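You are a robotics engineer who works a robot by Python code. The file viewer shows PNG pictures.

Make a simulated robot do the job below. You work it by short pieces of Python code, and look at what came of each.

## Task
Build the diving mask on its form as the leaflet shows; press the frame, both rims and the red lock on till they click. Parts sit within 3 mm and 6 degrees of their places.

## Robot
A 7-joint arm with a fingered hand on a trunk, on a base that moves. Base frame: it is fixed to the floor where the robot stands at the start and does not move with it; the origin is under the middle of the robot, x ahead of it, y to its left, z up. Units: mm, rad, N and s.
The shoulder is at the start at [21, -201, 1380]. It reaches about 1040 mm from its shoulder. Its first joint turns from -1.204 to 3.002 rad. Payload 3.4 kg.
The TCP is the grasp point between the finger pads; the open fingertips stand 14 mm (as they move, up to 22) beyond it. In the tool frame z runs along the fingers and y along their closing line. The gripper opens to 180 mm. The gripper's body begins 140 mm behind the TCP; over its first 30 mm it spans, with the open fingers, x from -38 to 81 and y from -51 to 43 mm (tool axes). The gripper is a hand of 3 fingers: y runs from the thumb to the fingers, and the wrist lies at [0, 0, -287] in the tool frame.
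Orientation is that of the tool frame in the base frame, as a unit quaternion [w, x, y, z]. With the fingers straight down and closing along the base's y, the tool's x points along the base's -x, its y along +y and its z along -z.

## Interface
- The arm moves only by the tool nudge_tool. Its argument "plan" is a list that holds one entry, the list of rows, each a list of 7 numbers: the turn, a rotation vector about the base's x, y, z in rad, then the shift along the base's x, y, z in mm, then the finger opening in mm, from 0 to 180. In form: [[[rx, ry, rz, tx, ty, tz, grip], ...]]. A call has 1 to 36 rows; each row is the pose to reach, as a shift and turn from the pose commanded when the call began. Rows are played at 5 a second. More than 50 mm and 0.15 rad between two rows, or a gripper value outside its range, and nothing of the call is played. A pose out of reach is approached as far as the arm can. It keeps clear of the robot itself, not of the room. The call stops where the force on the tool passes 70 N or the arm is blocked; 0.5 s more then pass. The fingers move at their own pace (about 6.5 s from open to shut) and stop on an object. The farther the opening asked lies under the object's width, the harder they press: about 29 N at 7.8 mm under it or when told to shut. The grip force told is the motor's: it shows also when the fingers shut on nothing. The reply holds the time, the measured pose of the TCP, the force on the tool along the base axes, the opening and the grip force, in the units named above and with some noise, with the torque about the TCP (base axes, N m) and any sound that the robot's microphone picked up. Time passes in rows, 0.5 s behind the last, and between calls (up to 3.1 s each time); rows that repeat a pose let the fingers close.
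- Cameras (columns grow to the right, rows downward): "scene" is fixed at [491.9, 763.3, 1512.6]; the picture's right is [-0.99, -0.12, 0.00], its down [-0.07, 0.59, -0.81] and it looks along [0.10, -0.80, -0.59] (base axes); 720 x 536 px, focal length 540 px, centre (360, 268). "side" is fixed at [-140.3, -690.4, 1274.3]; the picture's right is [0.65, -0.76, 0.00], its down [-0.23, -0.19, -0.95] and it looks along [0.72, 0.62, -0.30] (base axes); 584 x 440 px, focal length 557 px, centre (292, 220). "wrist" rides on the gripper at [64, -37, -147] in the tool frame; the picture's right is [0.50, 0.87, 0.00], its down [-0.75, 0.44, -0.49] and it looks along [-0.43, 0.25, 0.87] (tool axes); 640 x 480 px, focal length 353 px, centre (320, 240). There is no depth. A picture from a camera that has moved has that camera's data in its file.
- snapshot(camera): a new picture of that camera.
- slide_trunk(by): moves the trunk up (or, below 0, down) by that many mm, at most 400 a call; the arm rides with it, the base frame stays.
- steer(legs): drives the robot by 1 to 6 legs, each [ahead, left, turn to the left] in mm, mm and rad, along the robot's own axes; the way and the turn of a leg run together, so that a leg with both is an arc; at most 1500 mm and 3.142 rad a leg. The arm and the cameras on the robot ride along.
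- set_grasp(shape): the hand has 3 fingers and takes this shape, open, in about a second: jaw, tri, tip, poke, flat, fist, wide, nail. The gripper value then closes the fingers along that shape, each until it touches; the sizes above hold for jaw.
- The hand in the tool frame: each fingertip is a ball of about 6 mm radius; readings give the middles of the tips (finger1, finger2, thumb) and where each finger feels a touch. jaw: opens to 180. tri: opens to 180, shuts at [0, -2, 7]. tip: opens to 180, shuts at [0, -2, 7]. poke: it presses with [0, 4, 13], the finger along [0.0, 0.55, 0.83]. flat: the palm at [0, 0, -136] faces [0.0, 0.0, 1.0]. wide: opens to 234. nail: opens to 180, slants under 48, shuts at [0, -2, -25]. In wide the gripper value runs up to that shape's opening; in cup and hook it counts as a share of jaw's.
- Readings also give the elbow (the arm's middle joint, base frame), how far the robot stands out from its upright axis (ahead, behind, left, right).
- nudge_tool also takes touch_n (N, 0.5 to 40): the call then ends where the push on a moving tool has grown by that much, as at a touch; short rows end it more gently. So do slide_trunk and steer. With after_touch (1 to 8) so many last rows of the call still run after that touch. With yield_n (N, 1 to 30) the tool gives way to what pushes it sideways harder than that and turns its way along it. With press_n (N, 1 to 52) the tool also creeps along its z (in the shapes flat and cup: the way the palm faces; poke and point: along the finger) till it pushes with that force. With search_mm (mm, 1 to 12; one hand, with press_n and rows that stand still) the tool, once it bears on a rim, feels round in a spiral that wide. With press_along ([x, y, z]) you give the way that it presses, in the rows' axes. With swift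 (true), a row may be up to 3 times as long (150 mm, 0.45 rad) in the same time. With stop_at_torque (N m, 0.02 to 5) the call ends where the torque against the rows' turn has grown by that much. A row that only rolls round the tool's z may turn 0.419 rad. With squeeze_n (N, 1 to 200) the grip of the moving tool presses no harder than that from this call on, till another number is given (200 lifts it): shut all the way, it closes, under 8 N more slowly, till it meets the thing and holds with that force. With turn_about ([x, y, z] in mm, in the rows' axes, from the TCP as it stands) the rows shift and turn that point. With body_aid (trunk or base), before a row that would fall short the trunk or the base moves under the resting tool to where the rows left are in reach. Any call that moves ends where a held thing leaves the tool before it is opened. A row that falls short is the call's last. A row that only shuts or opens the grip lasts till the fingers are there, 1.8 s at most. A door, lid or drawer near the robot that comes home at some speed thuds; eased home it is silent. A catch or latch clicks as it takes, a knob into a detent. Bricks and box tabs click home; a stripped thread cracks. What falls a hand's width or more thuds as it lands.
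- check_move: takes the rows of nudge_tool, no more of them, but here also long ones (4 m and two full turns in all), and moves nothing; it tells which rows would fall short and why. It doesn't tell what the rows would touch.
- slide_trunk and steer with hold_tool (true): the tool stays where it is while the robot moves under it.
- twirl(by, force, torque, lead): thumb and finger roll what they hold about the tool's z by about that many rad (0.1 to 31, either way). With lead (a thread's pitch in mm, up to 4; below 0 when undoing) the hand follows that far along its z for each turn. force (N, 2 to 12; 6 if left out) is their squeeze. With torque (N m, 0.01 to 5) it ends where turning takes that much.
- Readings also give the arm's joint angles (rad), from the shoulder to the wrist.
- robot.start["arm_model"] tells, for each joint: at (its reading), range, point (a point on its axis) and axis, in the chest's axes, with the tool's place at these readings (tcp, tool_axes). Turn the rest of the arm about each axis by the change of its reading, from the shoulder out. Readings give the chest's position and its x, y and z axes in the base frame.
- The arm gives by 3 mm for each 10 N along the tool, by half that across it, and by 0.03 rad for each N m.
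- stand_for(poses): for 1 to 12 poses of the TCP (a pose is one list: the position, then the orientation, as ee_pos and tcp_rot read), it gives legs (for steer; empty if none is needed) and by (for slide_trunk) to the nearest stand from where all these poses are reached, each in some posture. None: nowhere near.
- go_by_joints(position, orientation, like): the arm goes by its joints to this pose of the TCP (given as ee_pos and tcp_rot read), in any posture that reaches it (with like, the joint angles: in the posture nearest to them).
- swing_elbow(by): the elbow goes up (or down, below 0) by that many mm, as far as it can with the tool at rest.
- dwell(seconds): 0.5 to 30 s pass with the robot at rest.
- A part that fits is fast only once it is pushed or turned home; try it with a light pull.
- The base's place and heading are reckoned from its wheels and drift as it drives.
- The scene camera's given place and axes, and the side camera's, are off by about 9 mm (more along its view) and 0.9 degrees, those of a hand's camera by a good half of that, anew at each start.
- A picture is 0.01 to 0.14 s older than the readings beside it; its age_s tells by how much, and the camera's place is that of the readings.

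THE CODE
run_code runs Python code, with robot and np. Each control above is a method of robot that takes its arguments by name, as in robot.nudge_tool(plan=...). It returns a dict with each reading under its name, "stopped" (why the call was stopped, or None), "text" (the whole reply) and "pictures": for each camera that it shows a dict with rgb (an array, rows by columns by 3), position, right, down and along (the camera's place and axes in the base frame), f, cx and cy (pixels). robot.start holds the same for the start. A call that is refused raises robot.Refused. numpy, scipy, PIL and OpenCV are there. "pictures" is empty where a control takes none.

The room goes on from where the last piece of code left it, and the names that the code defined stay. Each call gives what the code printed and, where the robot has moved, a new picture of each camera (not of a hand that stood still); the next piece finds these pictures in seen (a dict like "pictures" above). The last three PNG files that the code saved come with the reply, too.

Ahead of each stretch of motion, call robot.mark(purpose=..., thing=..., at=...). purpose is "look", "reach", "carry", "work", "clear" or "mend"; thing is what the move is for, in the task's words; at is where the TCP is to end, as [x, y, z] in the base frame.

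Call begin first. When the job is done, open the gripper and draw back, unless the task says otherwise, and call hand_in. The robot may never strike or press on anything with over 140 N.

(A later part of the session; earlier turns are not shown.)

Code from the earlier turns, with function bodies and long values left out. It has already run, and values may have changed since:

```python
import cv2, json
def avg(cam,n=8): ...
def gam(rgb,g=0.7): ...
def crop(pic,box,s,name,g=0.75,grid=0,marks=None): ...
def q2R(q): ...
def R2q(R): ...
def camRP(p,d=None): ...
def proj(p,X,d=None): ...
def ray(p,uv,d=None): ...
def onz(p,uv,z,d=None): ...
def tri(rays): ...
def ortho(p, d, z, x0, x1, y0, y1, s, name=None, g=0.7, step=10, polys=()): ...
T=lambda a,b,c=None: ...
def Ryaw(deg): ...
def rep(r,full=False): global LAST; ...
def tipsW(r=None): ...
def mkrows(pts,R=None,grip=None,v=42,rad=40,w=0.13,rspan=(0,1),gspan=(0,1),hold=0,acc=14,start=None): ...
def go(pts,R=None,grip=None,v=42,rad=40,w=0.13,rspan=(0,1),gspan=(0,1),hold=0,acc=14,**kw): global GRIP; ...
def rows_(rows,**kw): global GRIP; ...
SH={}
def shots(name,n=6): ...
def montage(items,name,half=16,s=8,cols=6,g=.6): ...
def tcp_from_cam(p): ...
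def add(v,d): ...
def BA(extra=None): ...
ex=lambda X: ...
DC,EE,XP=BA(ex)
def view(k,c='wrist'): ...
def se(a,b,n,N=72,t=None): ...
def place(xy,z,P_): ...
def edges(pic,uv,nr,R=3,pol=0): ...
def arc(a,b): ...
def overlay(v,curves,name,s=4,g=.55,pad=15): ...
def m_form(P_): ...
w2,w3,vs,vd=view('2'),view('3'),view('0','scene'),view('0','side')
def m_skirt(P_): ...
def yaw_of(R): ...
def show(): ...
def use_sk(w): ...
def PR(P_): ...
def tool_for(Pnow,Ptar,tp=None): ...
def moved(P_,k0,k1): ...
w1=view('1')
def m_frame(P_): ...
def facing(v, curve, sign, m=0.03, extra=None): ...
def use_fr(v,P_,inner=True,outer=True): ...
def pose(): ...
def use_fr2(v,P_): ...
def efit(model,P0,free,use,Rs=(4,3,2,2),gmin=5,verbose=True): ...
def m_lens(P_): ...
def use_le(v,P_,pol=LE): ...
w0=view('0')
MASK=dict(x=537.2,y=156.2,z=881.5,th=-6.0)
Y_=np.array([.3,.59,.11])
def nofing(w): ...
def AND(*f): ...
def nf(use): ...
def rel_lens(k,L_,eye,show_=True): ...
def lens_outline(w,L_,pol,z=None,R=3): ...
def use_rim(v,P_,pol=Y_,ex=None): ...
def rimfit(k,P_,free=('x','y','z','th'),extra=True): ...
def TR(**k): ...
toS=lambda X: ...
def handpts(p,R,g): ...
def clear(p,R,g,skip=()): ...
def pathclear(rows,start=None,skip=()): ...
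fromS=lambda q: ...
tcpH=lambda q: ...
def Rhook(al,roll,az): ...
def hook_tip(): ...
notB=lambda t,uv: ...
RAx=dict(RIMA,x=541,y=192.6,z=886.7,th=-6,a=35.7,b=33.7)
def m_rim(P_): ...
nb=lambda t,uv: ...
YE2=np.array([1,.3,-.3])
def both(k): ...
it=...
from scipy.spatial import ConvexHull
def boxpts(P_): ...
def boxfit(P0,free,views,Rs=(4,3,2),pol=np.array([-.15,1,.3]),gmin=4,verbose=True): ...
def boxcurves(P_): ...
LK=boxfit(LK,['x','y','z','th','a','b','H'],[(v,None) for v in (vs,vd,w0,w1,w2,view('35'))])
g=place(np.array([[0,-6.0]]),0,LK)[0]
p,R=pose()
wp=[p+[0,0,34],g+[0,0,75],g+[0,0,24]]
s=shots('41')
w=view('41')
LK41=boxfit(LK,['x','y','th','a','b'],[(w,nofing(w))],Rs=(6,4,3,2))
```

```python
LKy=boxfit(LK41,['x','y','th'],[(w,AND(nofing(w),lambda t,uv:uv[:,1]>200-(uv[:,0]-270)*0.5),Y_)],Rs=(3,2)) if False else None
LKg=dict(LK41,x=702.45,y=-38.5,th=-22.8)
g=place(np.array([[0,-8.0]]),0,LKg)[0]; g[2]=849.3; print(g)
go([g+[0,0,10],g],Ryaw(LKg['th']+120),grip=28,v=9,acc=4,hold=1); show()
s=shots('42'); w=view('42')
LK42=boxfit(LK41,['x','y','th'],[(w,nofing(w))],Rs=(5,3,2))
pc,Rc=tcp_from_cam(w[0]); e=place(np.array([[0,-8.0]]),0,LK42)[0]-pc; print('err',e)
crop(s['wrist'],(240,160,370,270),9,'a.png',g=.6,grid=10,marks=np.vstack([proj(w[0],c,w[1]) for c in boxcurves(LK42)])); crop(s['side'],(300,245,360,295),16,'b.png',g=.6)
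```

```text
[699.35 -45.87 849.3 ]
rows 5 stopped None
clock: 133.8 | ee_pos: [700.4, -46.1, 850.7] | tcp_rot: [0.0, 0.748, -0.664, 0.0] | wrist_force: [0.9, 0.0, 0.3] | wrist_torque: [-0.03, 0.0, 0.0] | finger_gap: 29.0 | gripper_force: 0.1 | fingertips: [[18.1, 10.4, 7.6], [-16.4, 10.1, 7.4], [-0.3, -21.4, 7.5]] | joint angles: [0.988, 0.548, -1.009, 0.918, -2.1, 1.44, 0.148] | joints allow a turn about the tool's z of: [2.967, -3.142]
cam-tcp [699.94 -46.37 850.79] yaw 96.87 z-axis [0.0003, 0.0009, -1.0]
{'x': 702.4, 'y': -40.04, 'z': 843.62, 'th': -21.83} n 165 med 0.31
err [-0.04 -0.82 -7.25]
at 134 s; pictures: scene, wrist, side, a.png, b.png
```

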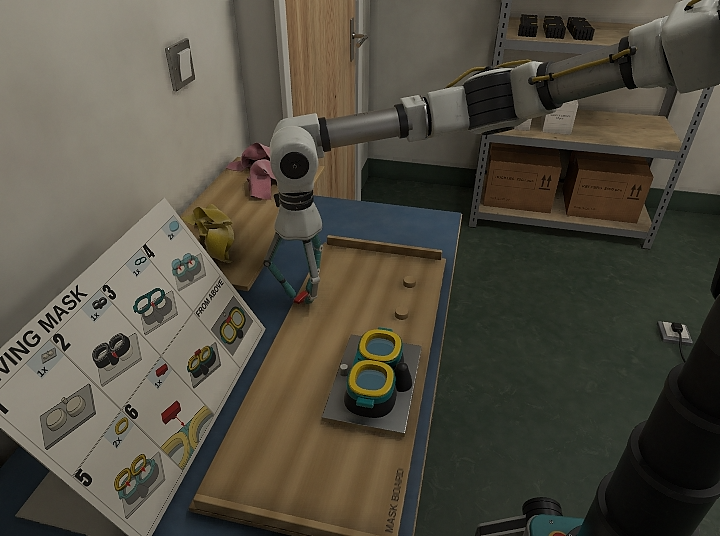

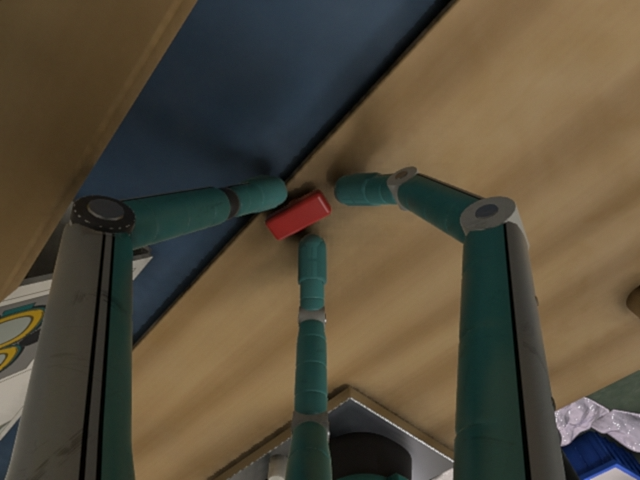

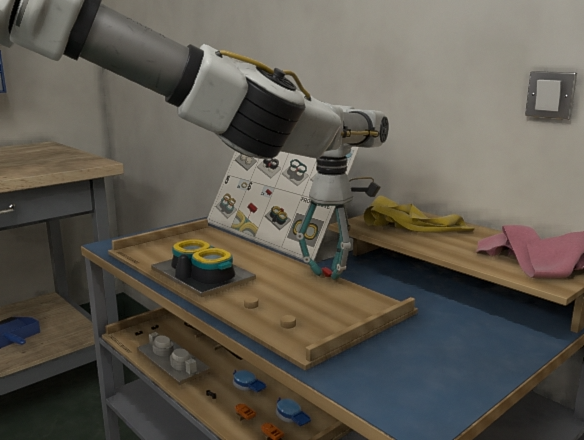

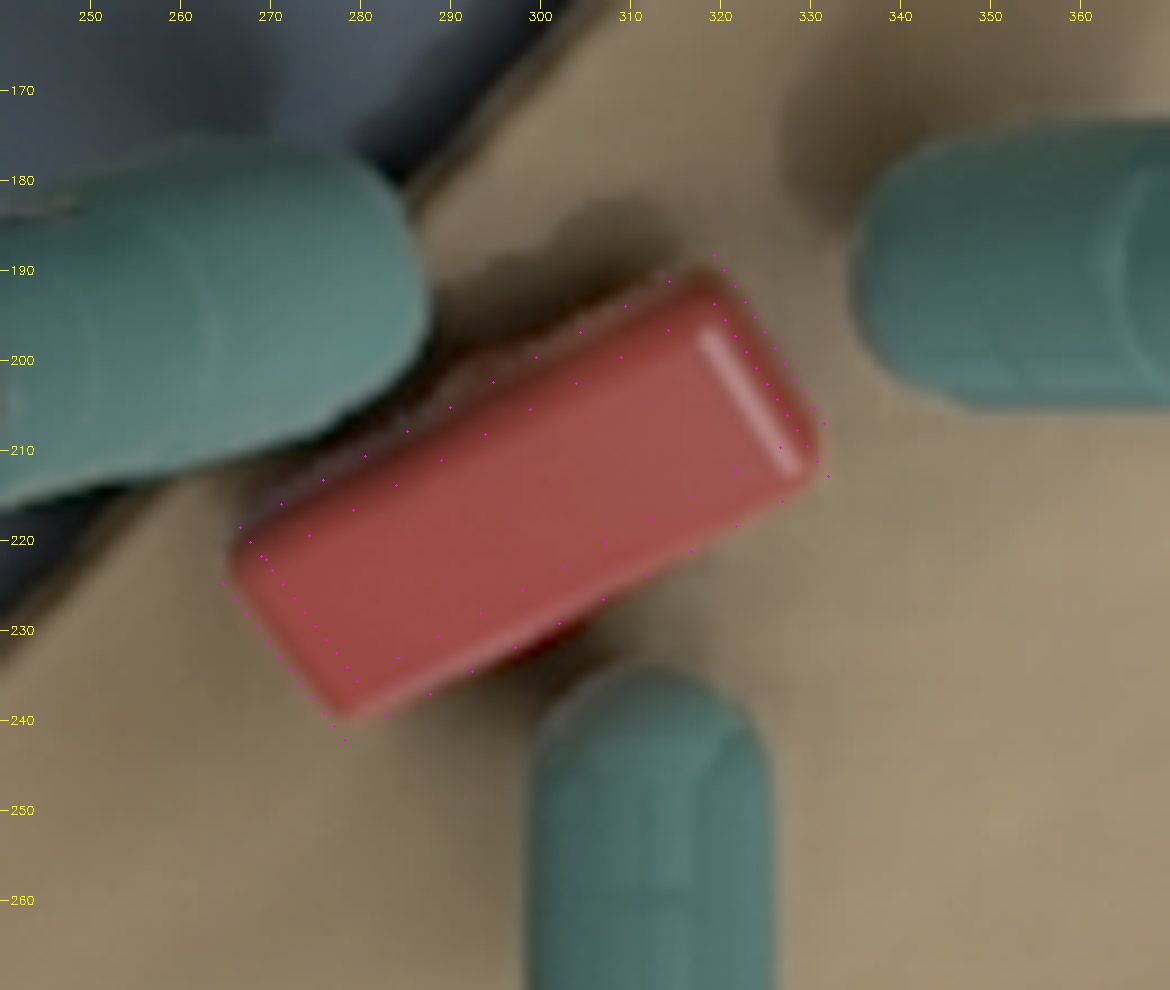

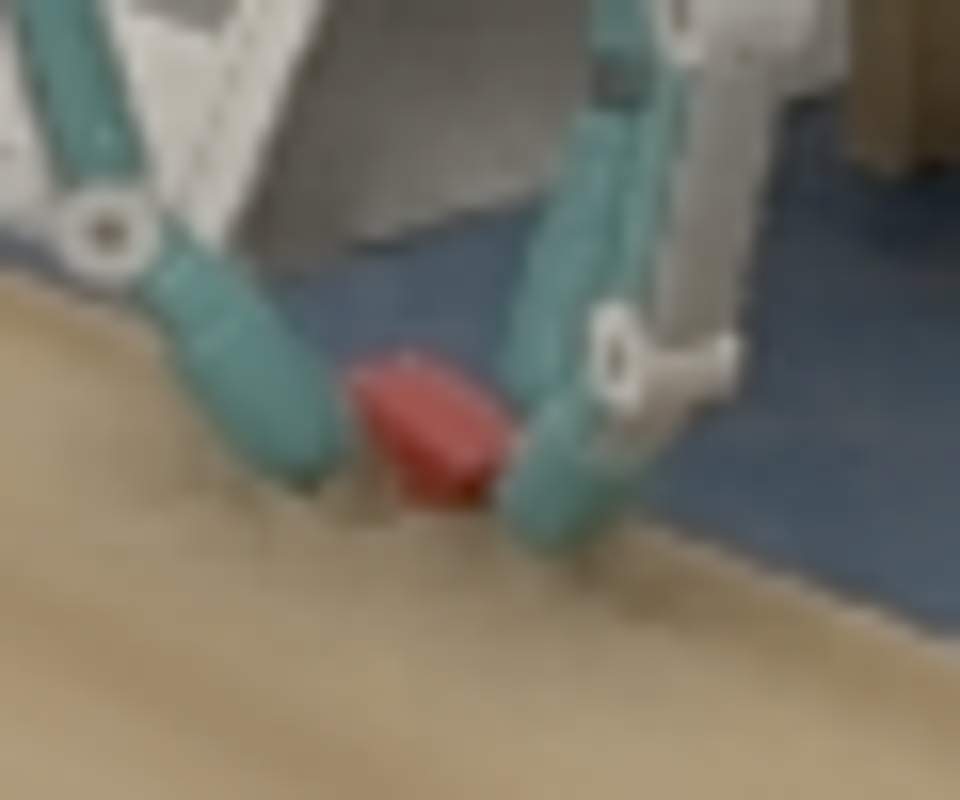

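```python
r=rows_([[0,0,0.006,-0.2,-0.4,-1.7,28]]+[[0,0,0.006,-0.2,-0.4,-1.7,4]]*2,squeeze_n=6); show()
s=shots('43'); w=view('43')
LK43=boxfit(LK42,['x','y','th'],[(w,nofing(w))],Rs=(5,3,2))
crop(s['wrist'],(240,160,370,270),9,'a.png',g=.6,grid=10,marks=np.vstack([proj(w[0],c,w[1]) for c in boxcurves(LK43)])); crop(s['side'],(300,245,360,295),16,'b.png',g=.6)
```

```text
stopped None
clock: 135.3 | ee_pos: [699.4, -48.1, 848.4] | tcp_rot: [0.001, 0.751, -0.66, -0.001] | wrist_force: [-0.3, -0.5, 0.6] | mean force: [0.08, 0.03, -0.01] | wrist_torque: [-0.01, -0.01, 0.01] | finger_gap: 16.4 | gripper_force: 4.3 | fingertips: [[10.5, 6.1, 6.1], [-11.3, 7.2, 7.0], [0.0, -13.2, 6.6]] | touch: [[7.2, 3.7, 7.5], [-8.9, 2.9, 6.8], [-1.9, -9.6, 7.2]] | joint angles: [0.986, 0.55, -1.011, 0.915, -2.098, 1.435, 0.136] | joints allow a turn about the tool's z of: [2.967, -3.142]
cam-tcp [699.62 -47.64 848.07] yaw 97.4 z-axis [-0.0015, 0.001, -1.0]
{'x': 703.28, 'y': -38.89, 'z': 843.62, 'th': -22.2} n 53 med 1.43
at 135 s; pictures: scene, wrist, side, a.png, b.png
```

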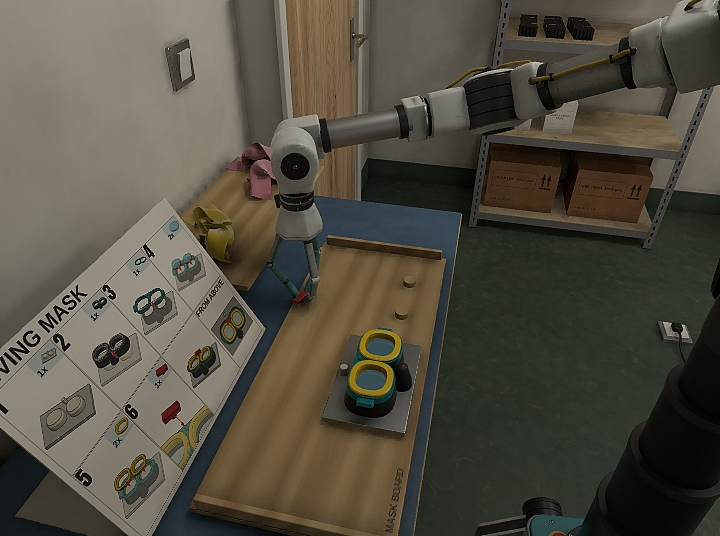

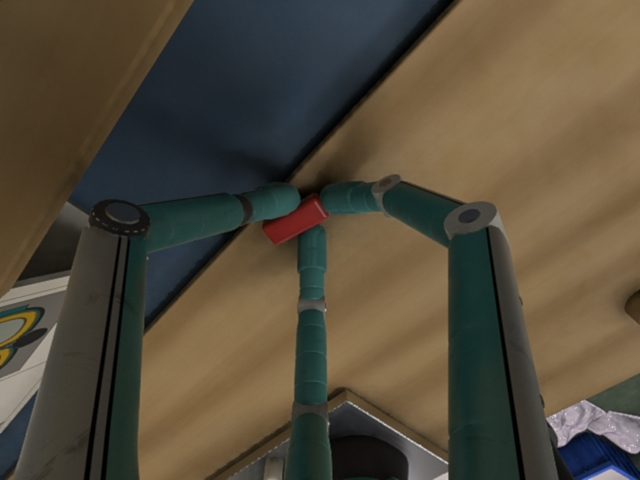

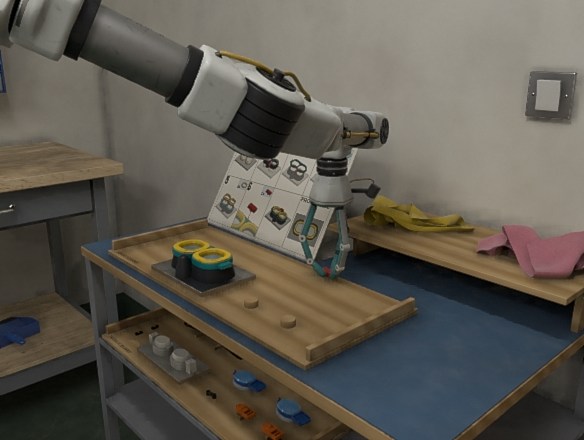

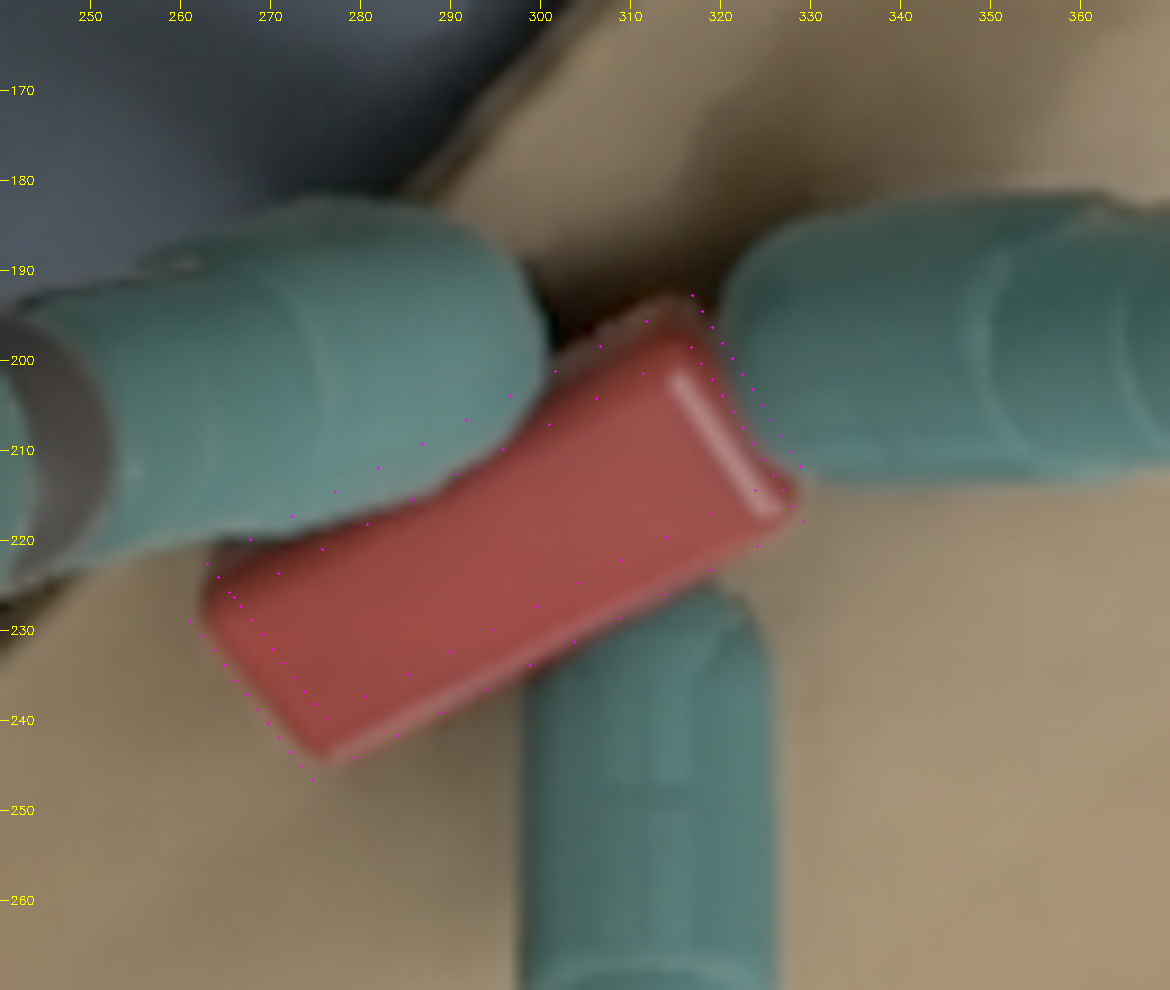

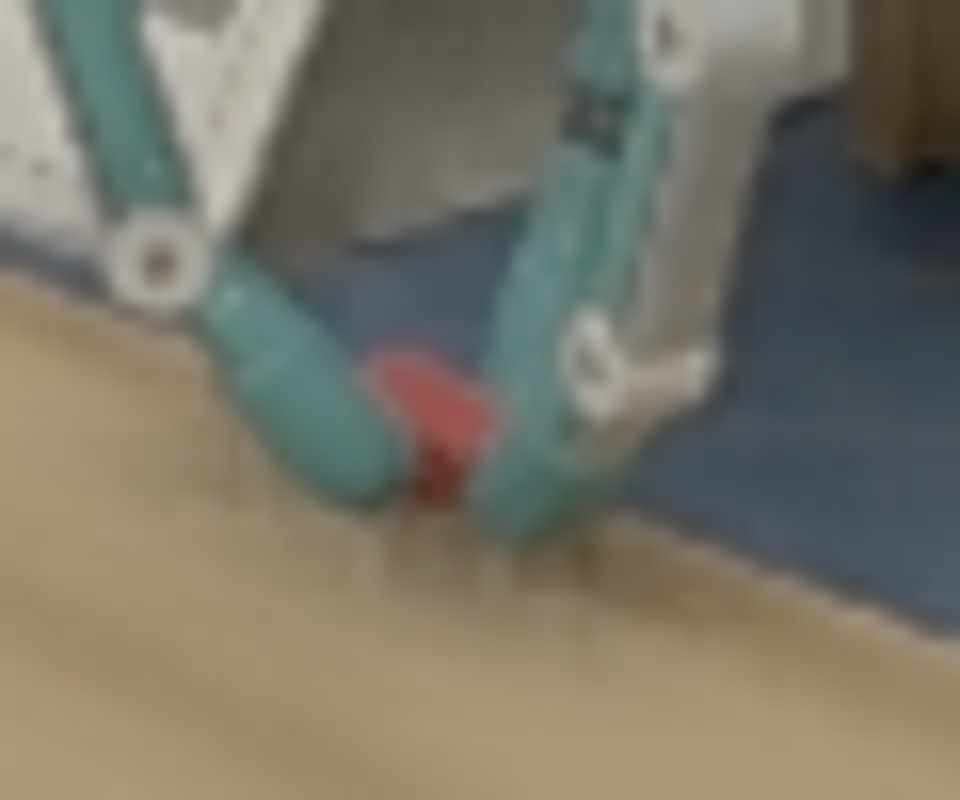

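```python
stud=place(np.array([[27.0,0]]),0,dict(MASK,x=537.0,y=156.0))[0]; print(stud)
tar=dict(x=stud[0],y=stud[1],z=914,th=-6.0)
pt,Rt=tool_for(LK43,tar,tcp_from_cam(SH['43']['wrist'])); p,R=pose(); print(pt,yaw_of(Rt))
robot.mark(purpose='carry',thing='red lock',at=[pt[0],pt[1],901])
go([p+[0,0,70],pt+[0,0,16],pt],Ryaw(yaw_of(Rt)),v=24,acc=6,rad=30,rspan=(.2,.85),hold=2); show()
s=shots('44'); w=view('44')
K_=moved(LK43,'43','44'); print({k:round(float(K_[k]),2) for k in('x','y','z','th','rx','ry')})
LK44=boxfit(K_,['x','y','th'],[(w,nofing(w),np.array([-.3,1,.2]))],Rs=(3,2,2))
crop(s['wrist'],(230,140,380,280),8,'a.png',g=.55,grid=10,marks=np.vstack([proj(w[0],c,w[1]) for c in boxcurves(K_)+[place(se(3,3,2,16),0,dict(tar,z=884))]]))
```

```text
[563.85 153.18 881.5 ]
[562.86 144.27 918.12] 113.62080507030106
rows 19 stopped None
clock: 139.5 | ee_pos: [564.3, 144.5, 918.4] | tcp_rot: [0.0, 0.837, -0.547, 0.001] | wrist_force: [-0.1, 0.0, 0.1] | mean force: [0.4, 0.24, 0.05] | wrist_torque: [-0.01, 0.0, -0.03] | finger_gap: 15.8 | gripper_force: 6.1 | fingertips: [[9.6, 6.5, 7.3], [-11.0, 6.0, 6.8], [-0.3, -12.8, 6.0]] | touch: [[5.8, 4.2, 7.3], [-8.7, 2.5, 6.9], [-1.7, -10.0, 6.6]] | joint angles: [0.953, 0.499, -1.101, 1.55, -2.121, 1.679, 0.483] | joints allow a turn about the tool's z of: [2.793, -3.491]
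cam-tcp [563.87 145.22 918.24] yaw 113.7 z-axis [0.0015, -0.001, -1.0]
{'x': 564.41, 'y': 154.84, 'z': 913.93, 'th': -5.88, 'rx': -0.17, 'ry': -0.13}
{'x': 564.65, 'y': 155.16, 'z': 913.93, 'th': -4.65} n 58 med 0.15
at 140 s; pictures: scene, wrist, side, a.png
```

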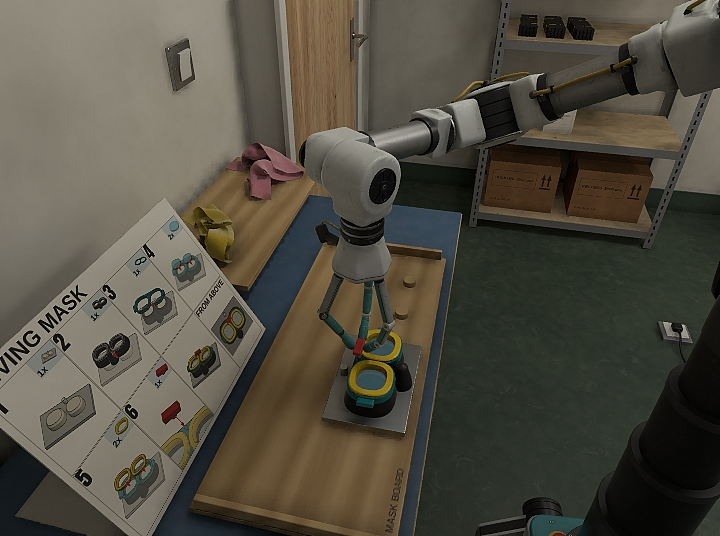

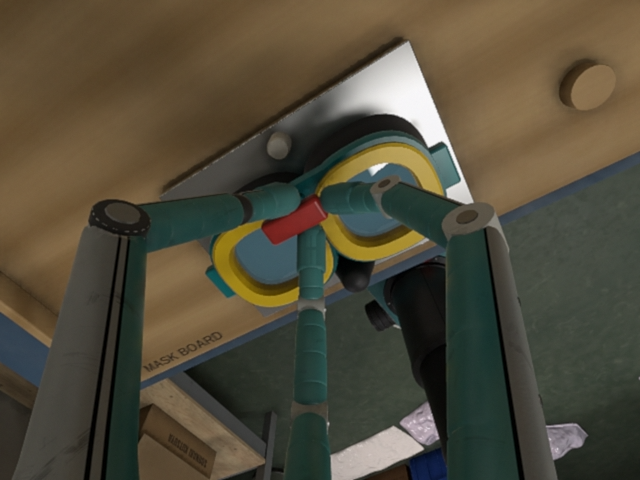

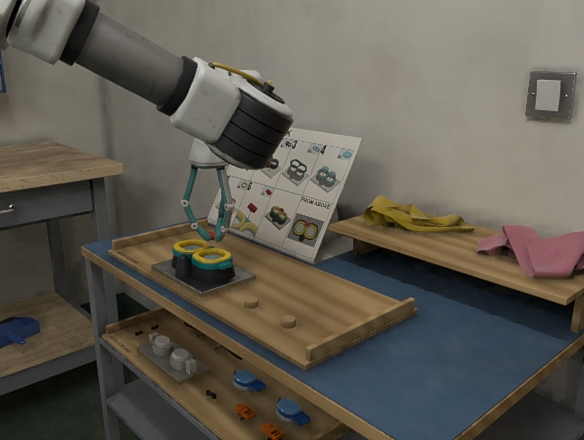

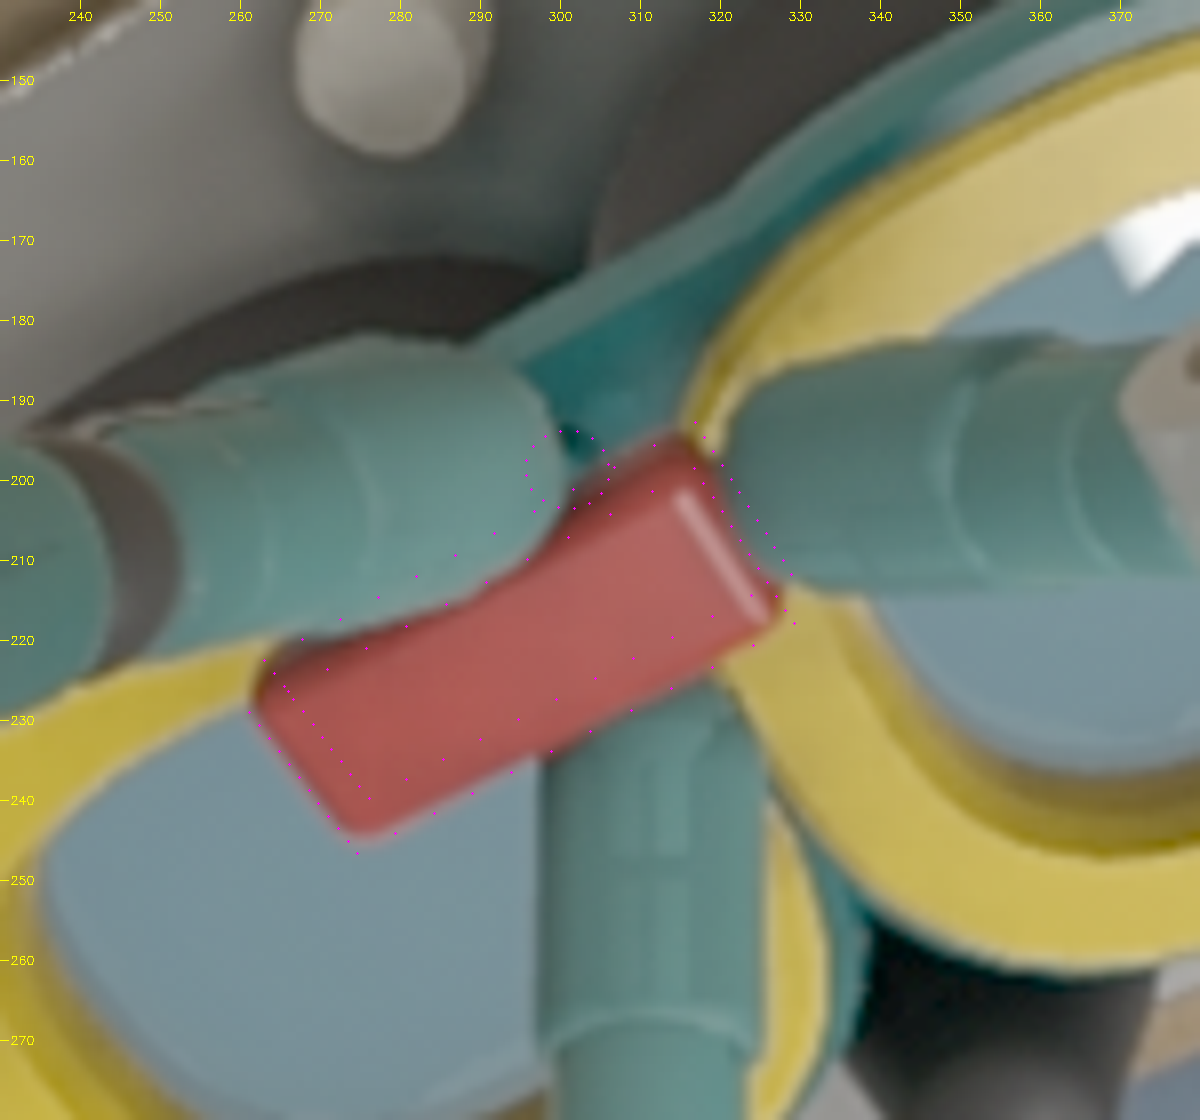

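```python
def m_two(P_):
    o={}
    for s_,sg in (('R',-1),('L',1)):
        c=place(np.array([[0,sg*36.8]]),0,P_)[0]
        for k,v in m_rim({**P_,'x':c[0],'y':c[1],'z':c[2]}).items(): o[k+s_]=v
    return o
def use_two(v,P_,pol,mk=None):
    M=m_two(P_); u=[]
    for s_ in 'RL':
        ex=(lambda t,uv:~arc(50,130)(t,uv)) if s_=='R' else (lambda t,uv:~arc(230,310)(t,uv))
        u+=[(v,'ot'+s_,-pol,AND(facing(v,M['ot'+s_],-1,0),ex,mk)),(v,'ob'+s_,-pol,AND(facing(v,M['ob'+s_],1,0),ex,mk)),(v,'it'+s_,pol,AND(facing(v,M['it'+s_],1,0),mk)),(v,'it'+s_,Y_,AND(facing(v,M['it'+s_],-1,0.2),mk))]
    return u
TW=dict(RAx,x=537,y=155.8,z=886,th=-6,a=35.9,b=34,w=9.9)
def notbox(v,K):
    from matplotlib.path import Path
    uv=proj(v[0],boxpts(dict(K,a=K['a']+2,b=K['b']+2)),v[1]); h=uv[ConvexHull(uv).vertices].astype(np.float32); return lambda t,q: np.array([cv2.pointPolygonTest(h,(float(a),float(b)),False)<0 for a,b in q])
def notbox(v,K):
    uv=proj(v[0],boxpts(dict(K,a=K['a']+2,b=K['b']+2)),v[1]); h=uv[ConvexHull(uv).vertices].astype(np.float32); return lambda t,q: np.array([cv2.pointPolygonTest(h,(float(a),float(b)),False)<0 for a,b in q])
def lockerr(k,K):
    w=view(k); T_=efit(m_two,TW,['x','y','z','th'],nf(use_two(w,TW,Y_,notbox(w,K))),Rs=(4,3,2)); st_=place(np.array([[27.,0]]),0,dict(T_,th=-6))[0]
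    e=st_-[K['x'],K['y'],K['z']]; print('stud',st_,'stud-lock',e); return e,T_
e,T44=lockerr('44',LK44)
assert np.linalg.norm(e[:2])<3.5
d=e[:2]+[-0.2,0.2]
r=rows_([[0,0,-0.006*f,d[0]*min(1,f),d[1]*min(1,f),-z,4] for f,z in ((.4,2),(.8,6),(1.5,10),(2,12.5),(2,13),(2,13))]); show()
s=shots('45'); w=view('45')
LK45=boxfit(moved(LK44,'44','45'),['x','y','th'],[(w,nofing(w),np.array([-.3,1,.2]))],Rs=(3,2,2)); e,T45=lockerr('45',LK45)
crop(s['scene'],(335,325,385,375),20,'b.png',g=.5,grid=5); crop(s['side'],(185,215,240,265),18,'c.png',g=.55,grid=5)
overlay(w,list(m_two(T45).values())+boxcurves(LK45),'a.png',4.5)
```

```text
{'x': 536.98, 'y': 156.59, 'z': 886.59, 'th': -6.01} n 130 med 0.23
stud [563.83 153.77 886.59] stud-lock [ -0.82  -1.39 -27.34]
stopped None
clock: 140.9 | ee_pos: [563.0, 142.8, 905.1] | tcp_rot: [-0.001, 0.834, -0.551, 0.001] | wrist_force: [-0.8, -1.1, -0.2] | wrist_torque: [-0.02, -0.02, 0.02] | finger_gap: 15.9 | gripper_force: 6.1 | fingertips: [[9.6, 6.5, 7.3], [-11.0, 6.0, 6.8], [-0.3, -12.8, 6.0]] | touch: [[5.4, 3.9, 7.3], [-8.3, 1.8, 7.5], [-1.6, -9.9, 6.9]] | joint angles: [0.937, 0.499, -1.108, 1.538, -2.131, 1.658, 0.483] | joints allow a turn about the tool's z of: [2.793, -3.491]
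cam-tcp [562.43 143.23 904.69] yaw 113.15 z-axis [0.0021, -0.0, -1.0]
{'x': 562.64, 'y': 153.15, 'z': 900.15, 'th': -4.1} n 52 med 0.6
{'x': 536.48, 'y': 155.86, 'z': 885.62, 'th': -5.85} n 144 med 0.21
stud [563.34 153.04 885.62] stud-lock [  0.7   -0.11 -14.52]
at 141 s; pictures: scene, wrist, side, b.png, c.png, a.png
```

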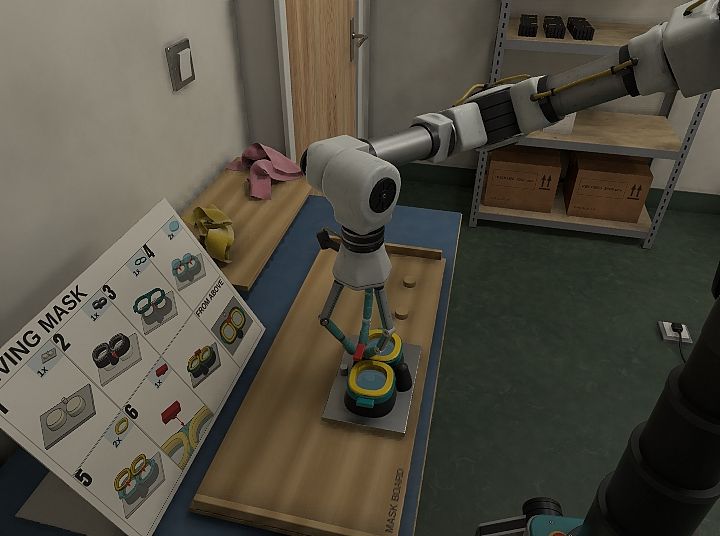

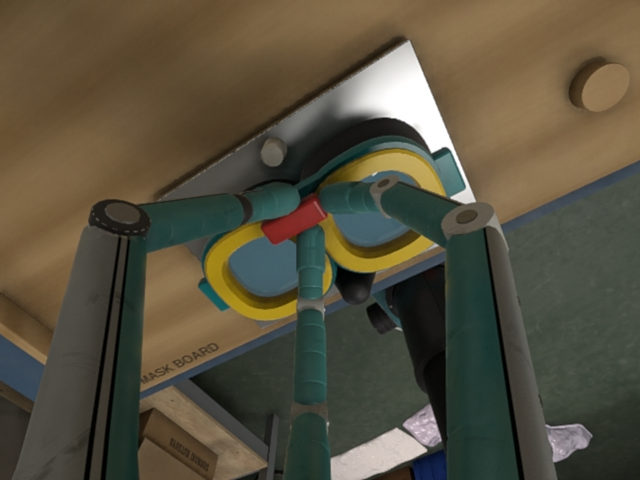

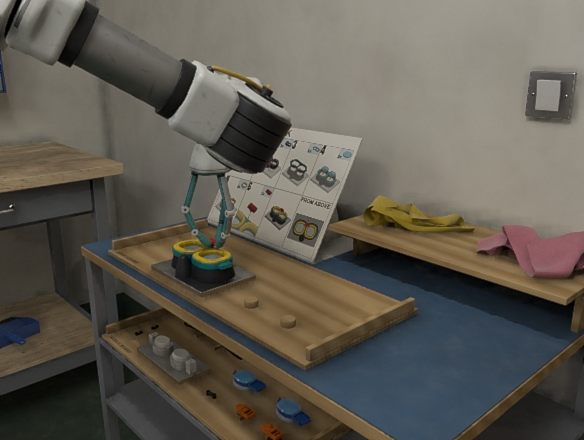

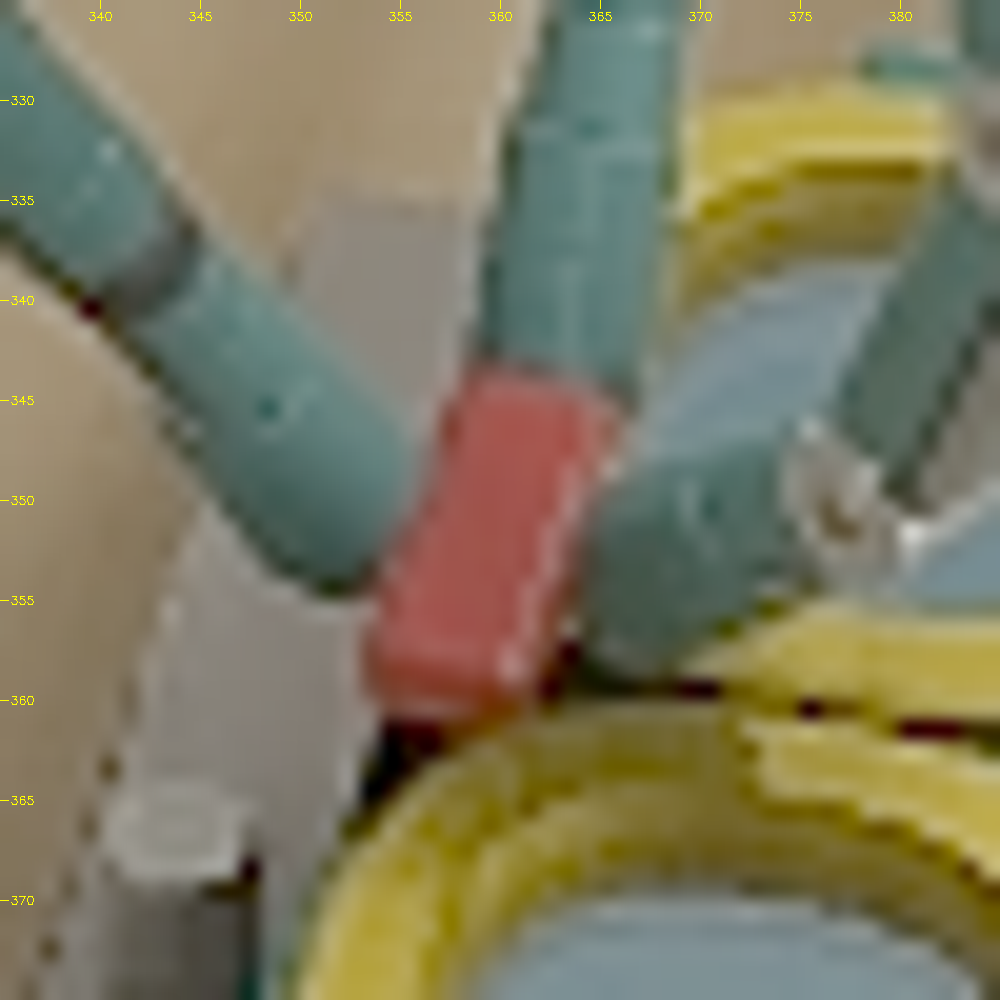

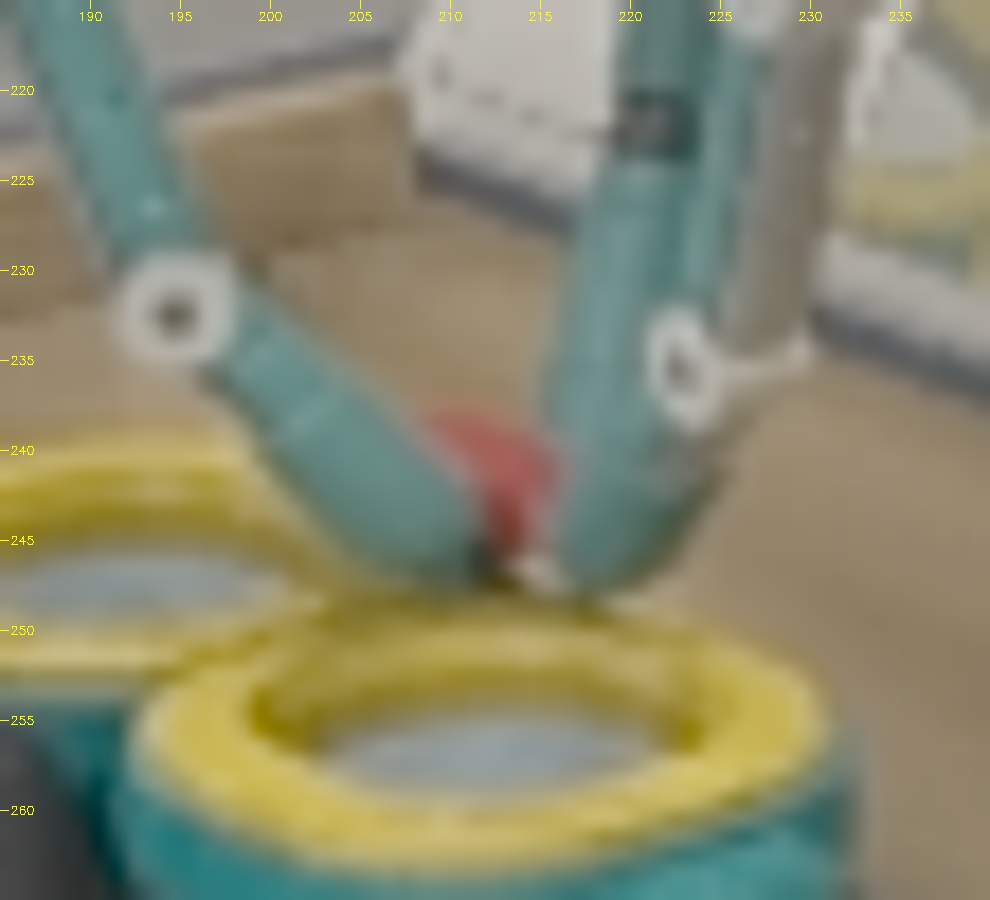

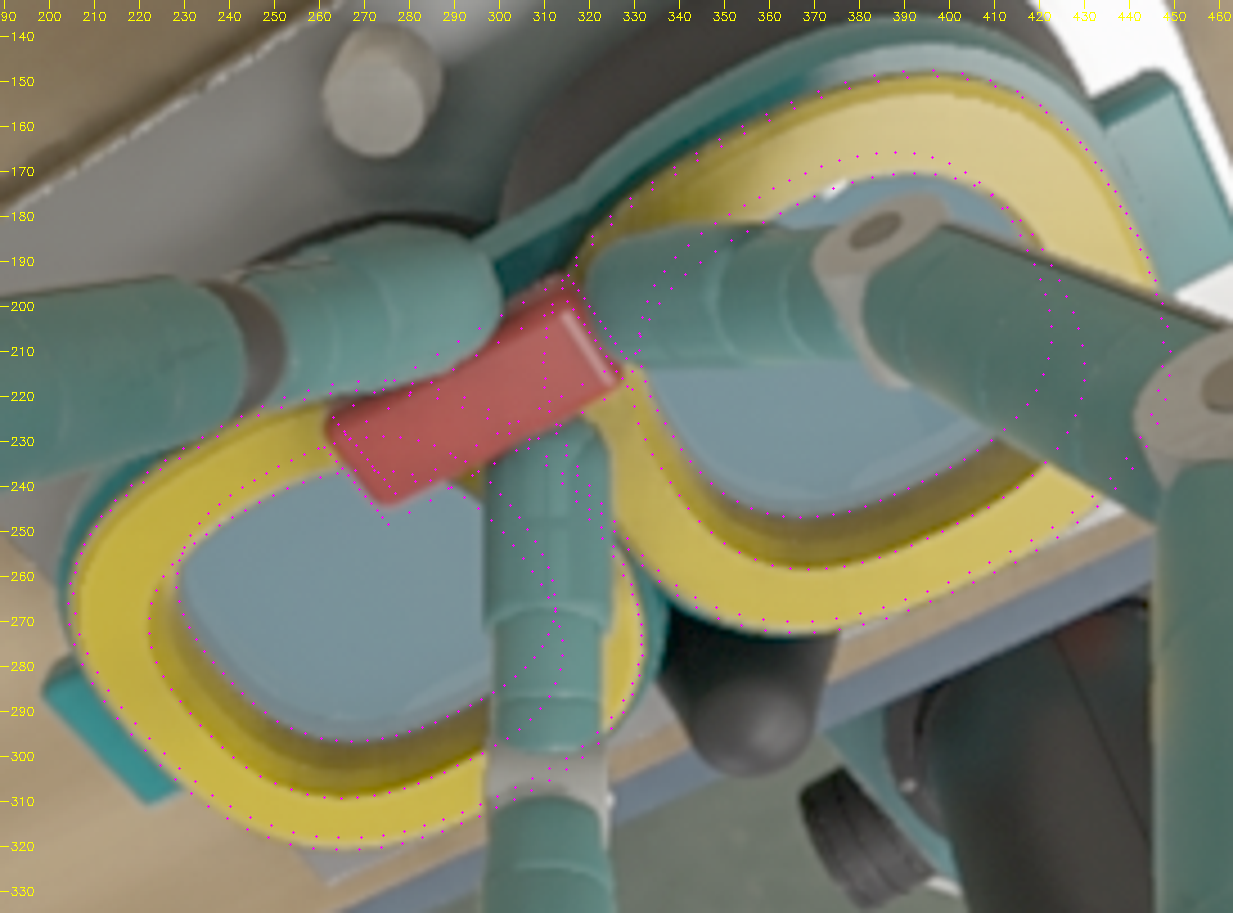

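```python
K_=moved(LK44,'44','45'); st_=place(np.array([[27.,0]]),0,dict(T45,th=-6))[0]; e1=st_[:2]-[K_['x'],K_['y']]; print('carried-over lock',e1,K_['th'])
vv=view('45','scene'); Ks=boxfit(dict(K_,rx=0,ry=0),['x','y','th'],[(vv,None,np.array([-1,1,.5]))],Rs=(2,2))
Ts=efit(m_two,dict(TW,z=885.7),['x','y'],use_two(vv,TW,YE2,lambda t,uv:(uv[:,1]>361)|(uv[:,0]>390)),Rs=(3,2)); e2=place(np.array([[27.,0]]),0,Ts)[0][:2]-[Ks['x'],Ks['y']]; print('scene',e2)
if np.linalg.norm(e1)<0.8 and abs(e2[0])<1.0:
    d=0.7*e1+0.3*np.array([e2[0],0])
    r=rows_([[0,0,-0.005,d[0],d[1],-z,4] for z in (0.7,1.5,2.3,3.1,3.9,4.7,5.5,6.3,7.1,8,9,10,11)],touch_n=6); show()
    s=shots('46'); w=view('46')
    crop(s['scene'],(335,325,385,375),20,'b.png',g=.5,grid=5); crop(s['side'],(185,215,240,265),18,'c.png',g=.55,grid=5); crop(s['wrist'],(230,140,380,280),7,'a.png',g=.55,grid=10)
```

```text
carried-over lock [0.16 0.18] -5.191484731702491
{'x': 564.0, 'y': 152.36, 'z': 900.15, 'th': 1.04} n 45 med 0.54
{'x': 537.22, 'y': 154.64, 'z': 885.7, 'th': -6.0} n 148 med 0.16
scene [ 0.07 -0.54]
stopped stopped in row 10: the force on the tool changed by as much as was asked; the commanded pose now lies on the row's line, as far along as the tool got
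clock: 143.4 | ee_pos: [563.5, 141.9, 900.9] | tcp_rot: [0.0, 0.833, -0.554, -0.001] | wrist_force: [0.2, 0.3, 1.6] | wrist_torque: [0.0, -0.01, -0.01] | finger_gap: 15.1 | gripper_force: 5.7 | fingertips: [[10.3, 5.2, 5.6], [-10.8, 5.0, 7.2], [-0.1, -13.6, 7.8]] | touch: [[6.7, 3.4, 7.8], [-9.0, 2.6, 8.0], [-1.5, -9.3, 7.2]] | joint angles: [0.932, 0.501, -1.108, 1.534, -2.133, 1.651, 0.489] | joints allow a turn about the tool's z of: [2.793, -3.491] | stopped in row 10: the force on the tool changed by as much as was asked; the commanded pose now lies on the row's line, as far along as the tool got
cam-tcp [562.68 142.89 900.57] yaw 112.74 z-axis [-0.0003, 0.0017, -1.0]
at 143 s; pictures: scene, wrist, side, b.png, c.png, a.png
```

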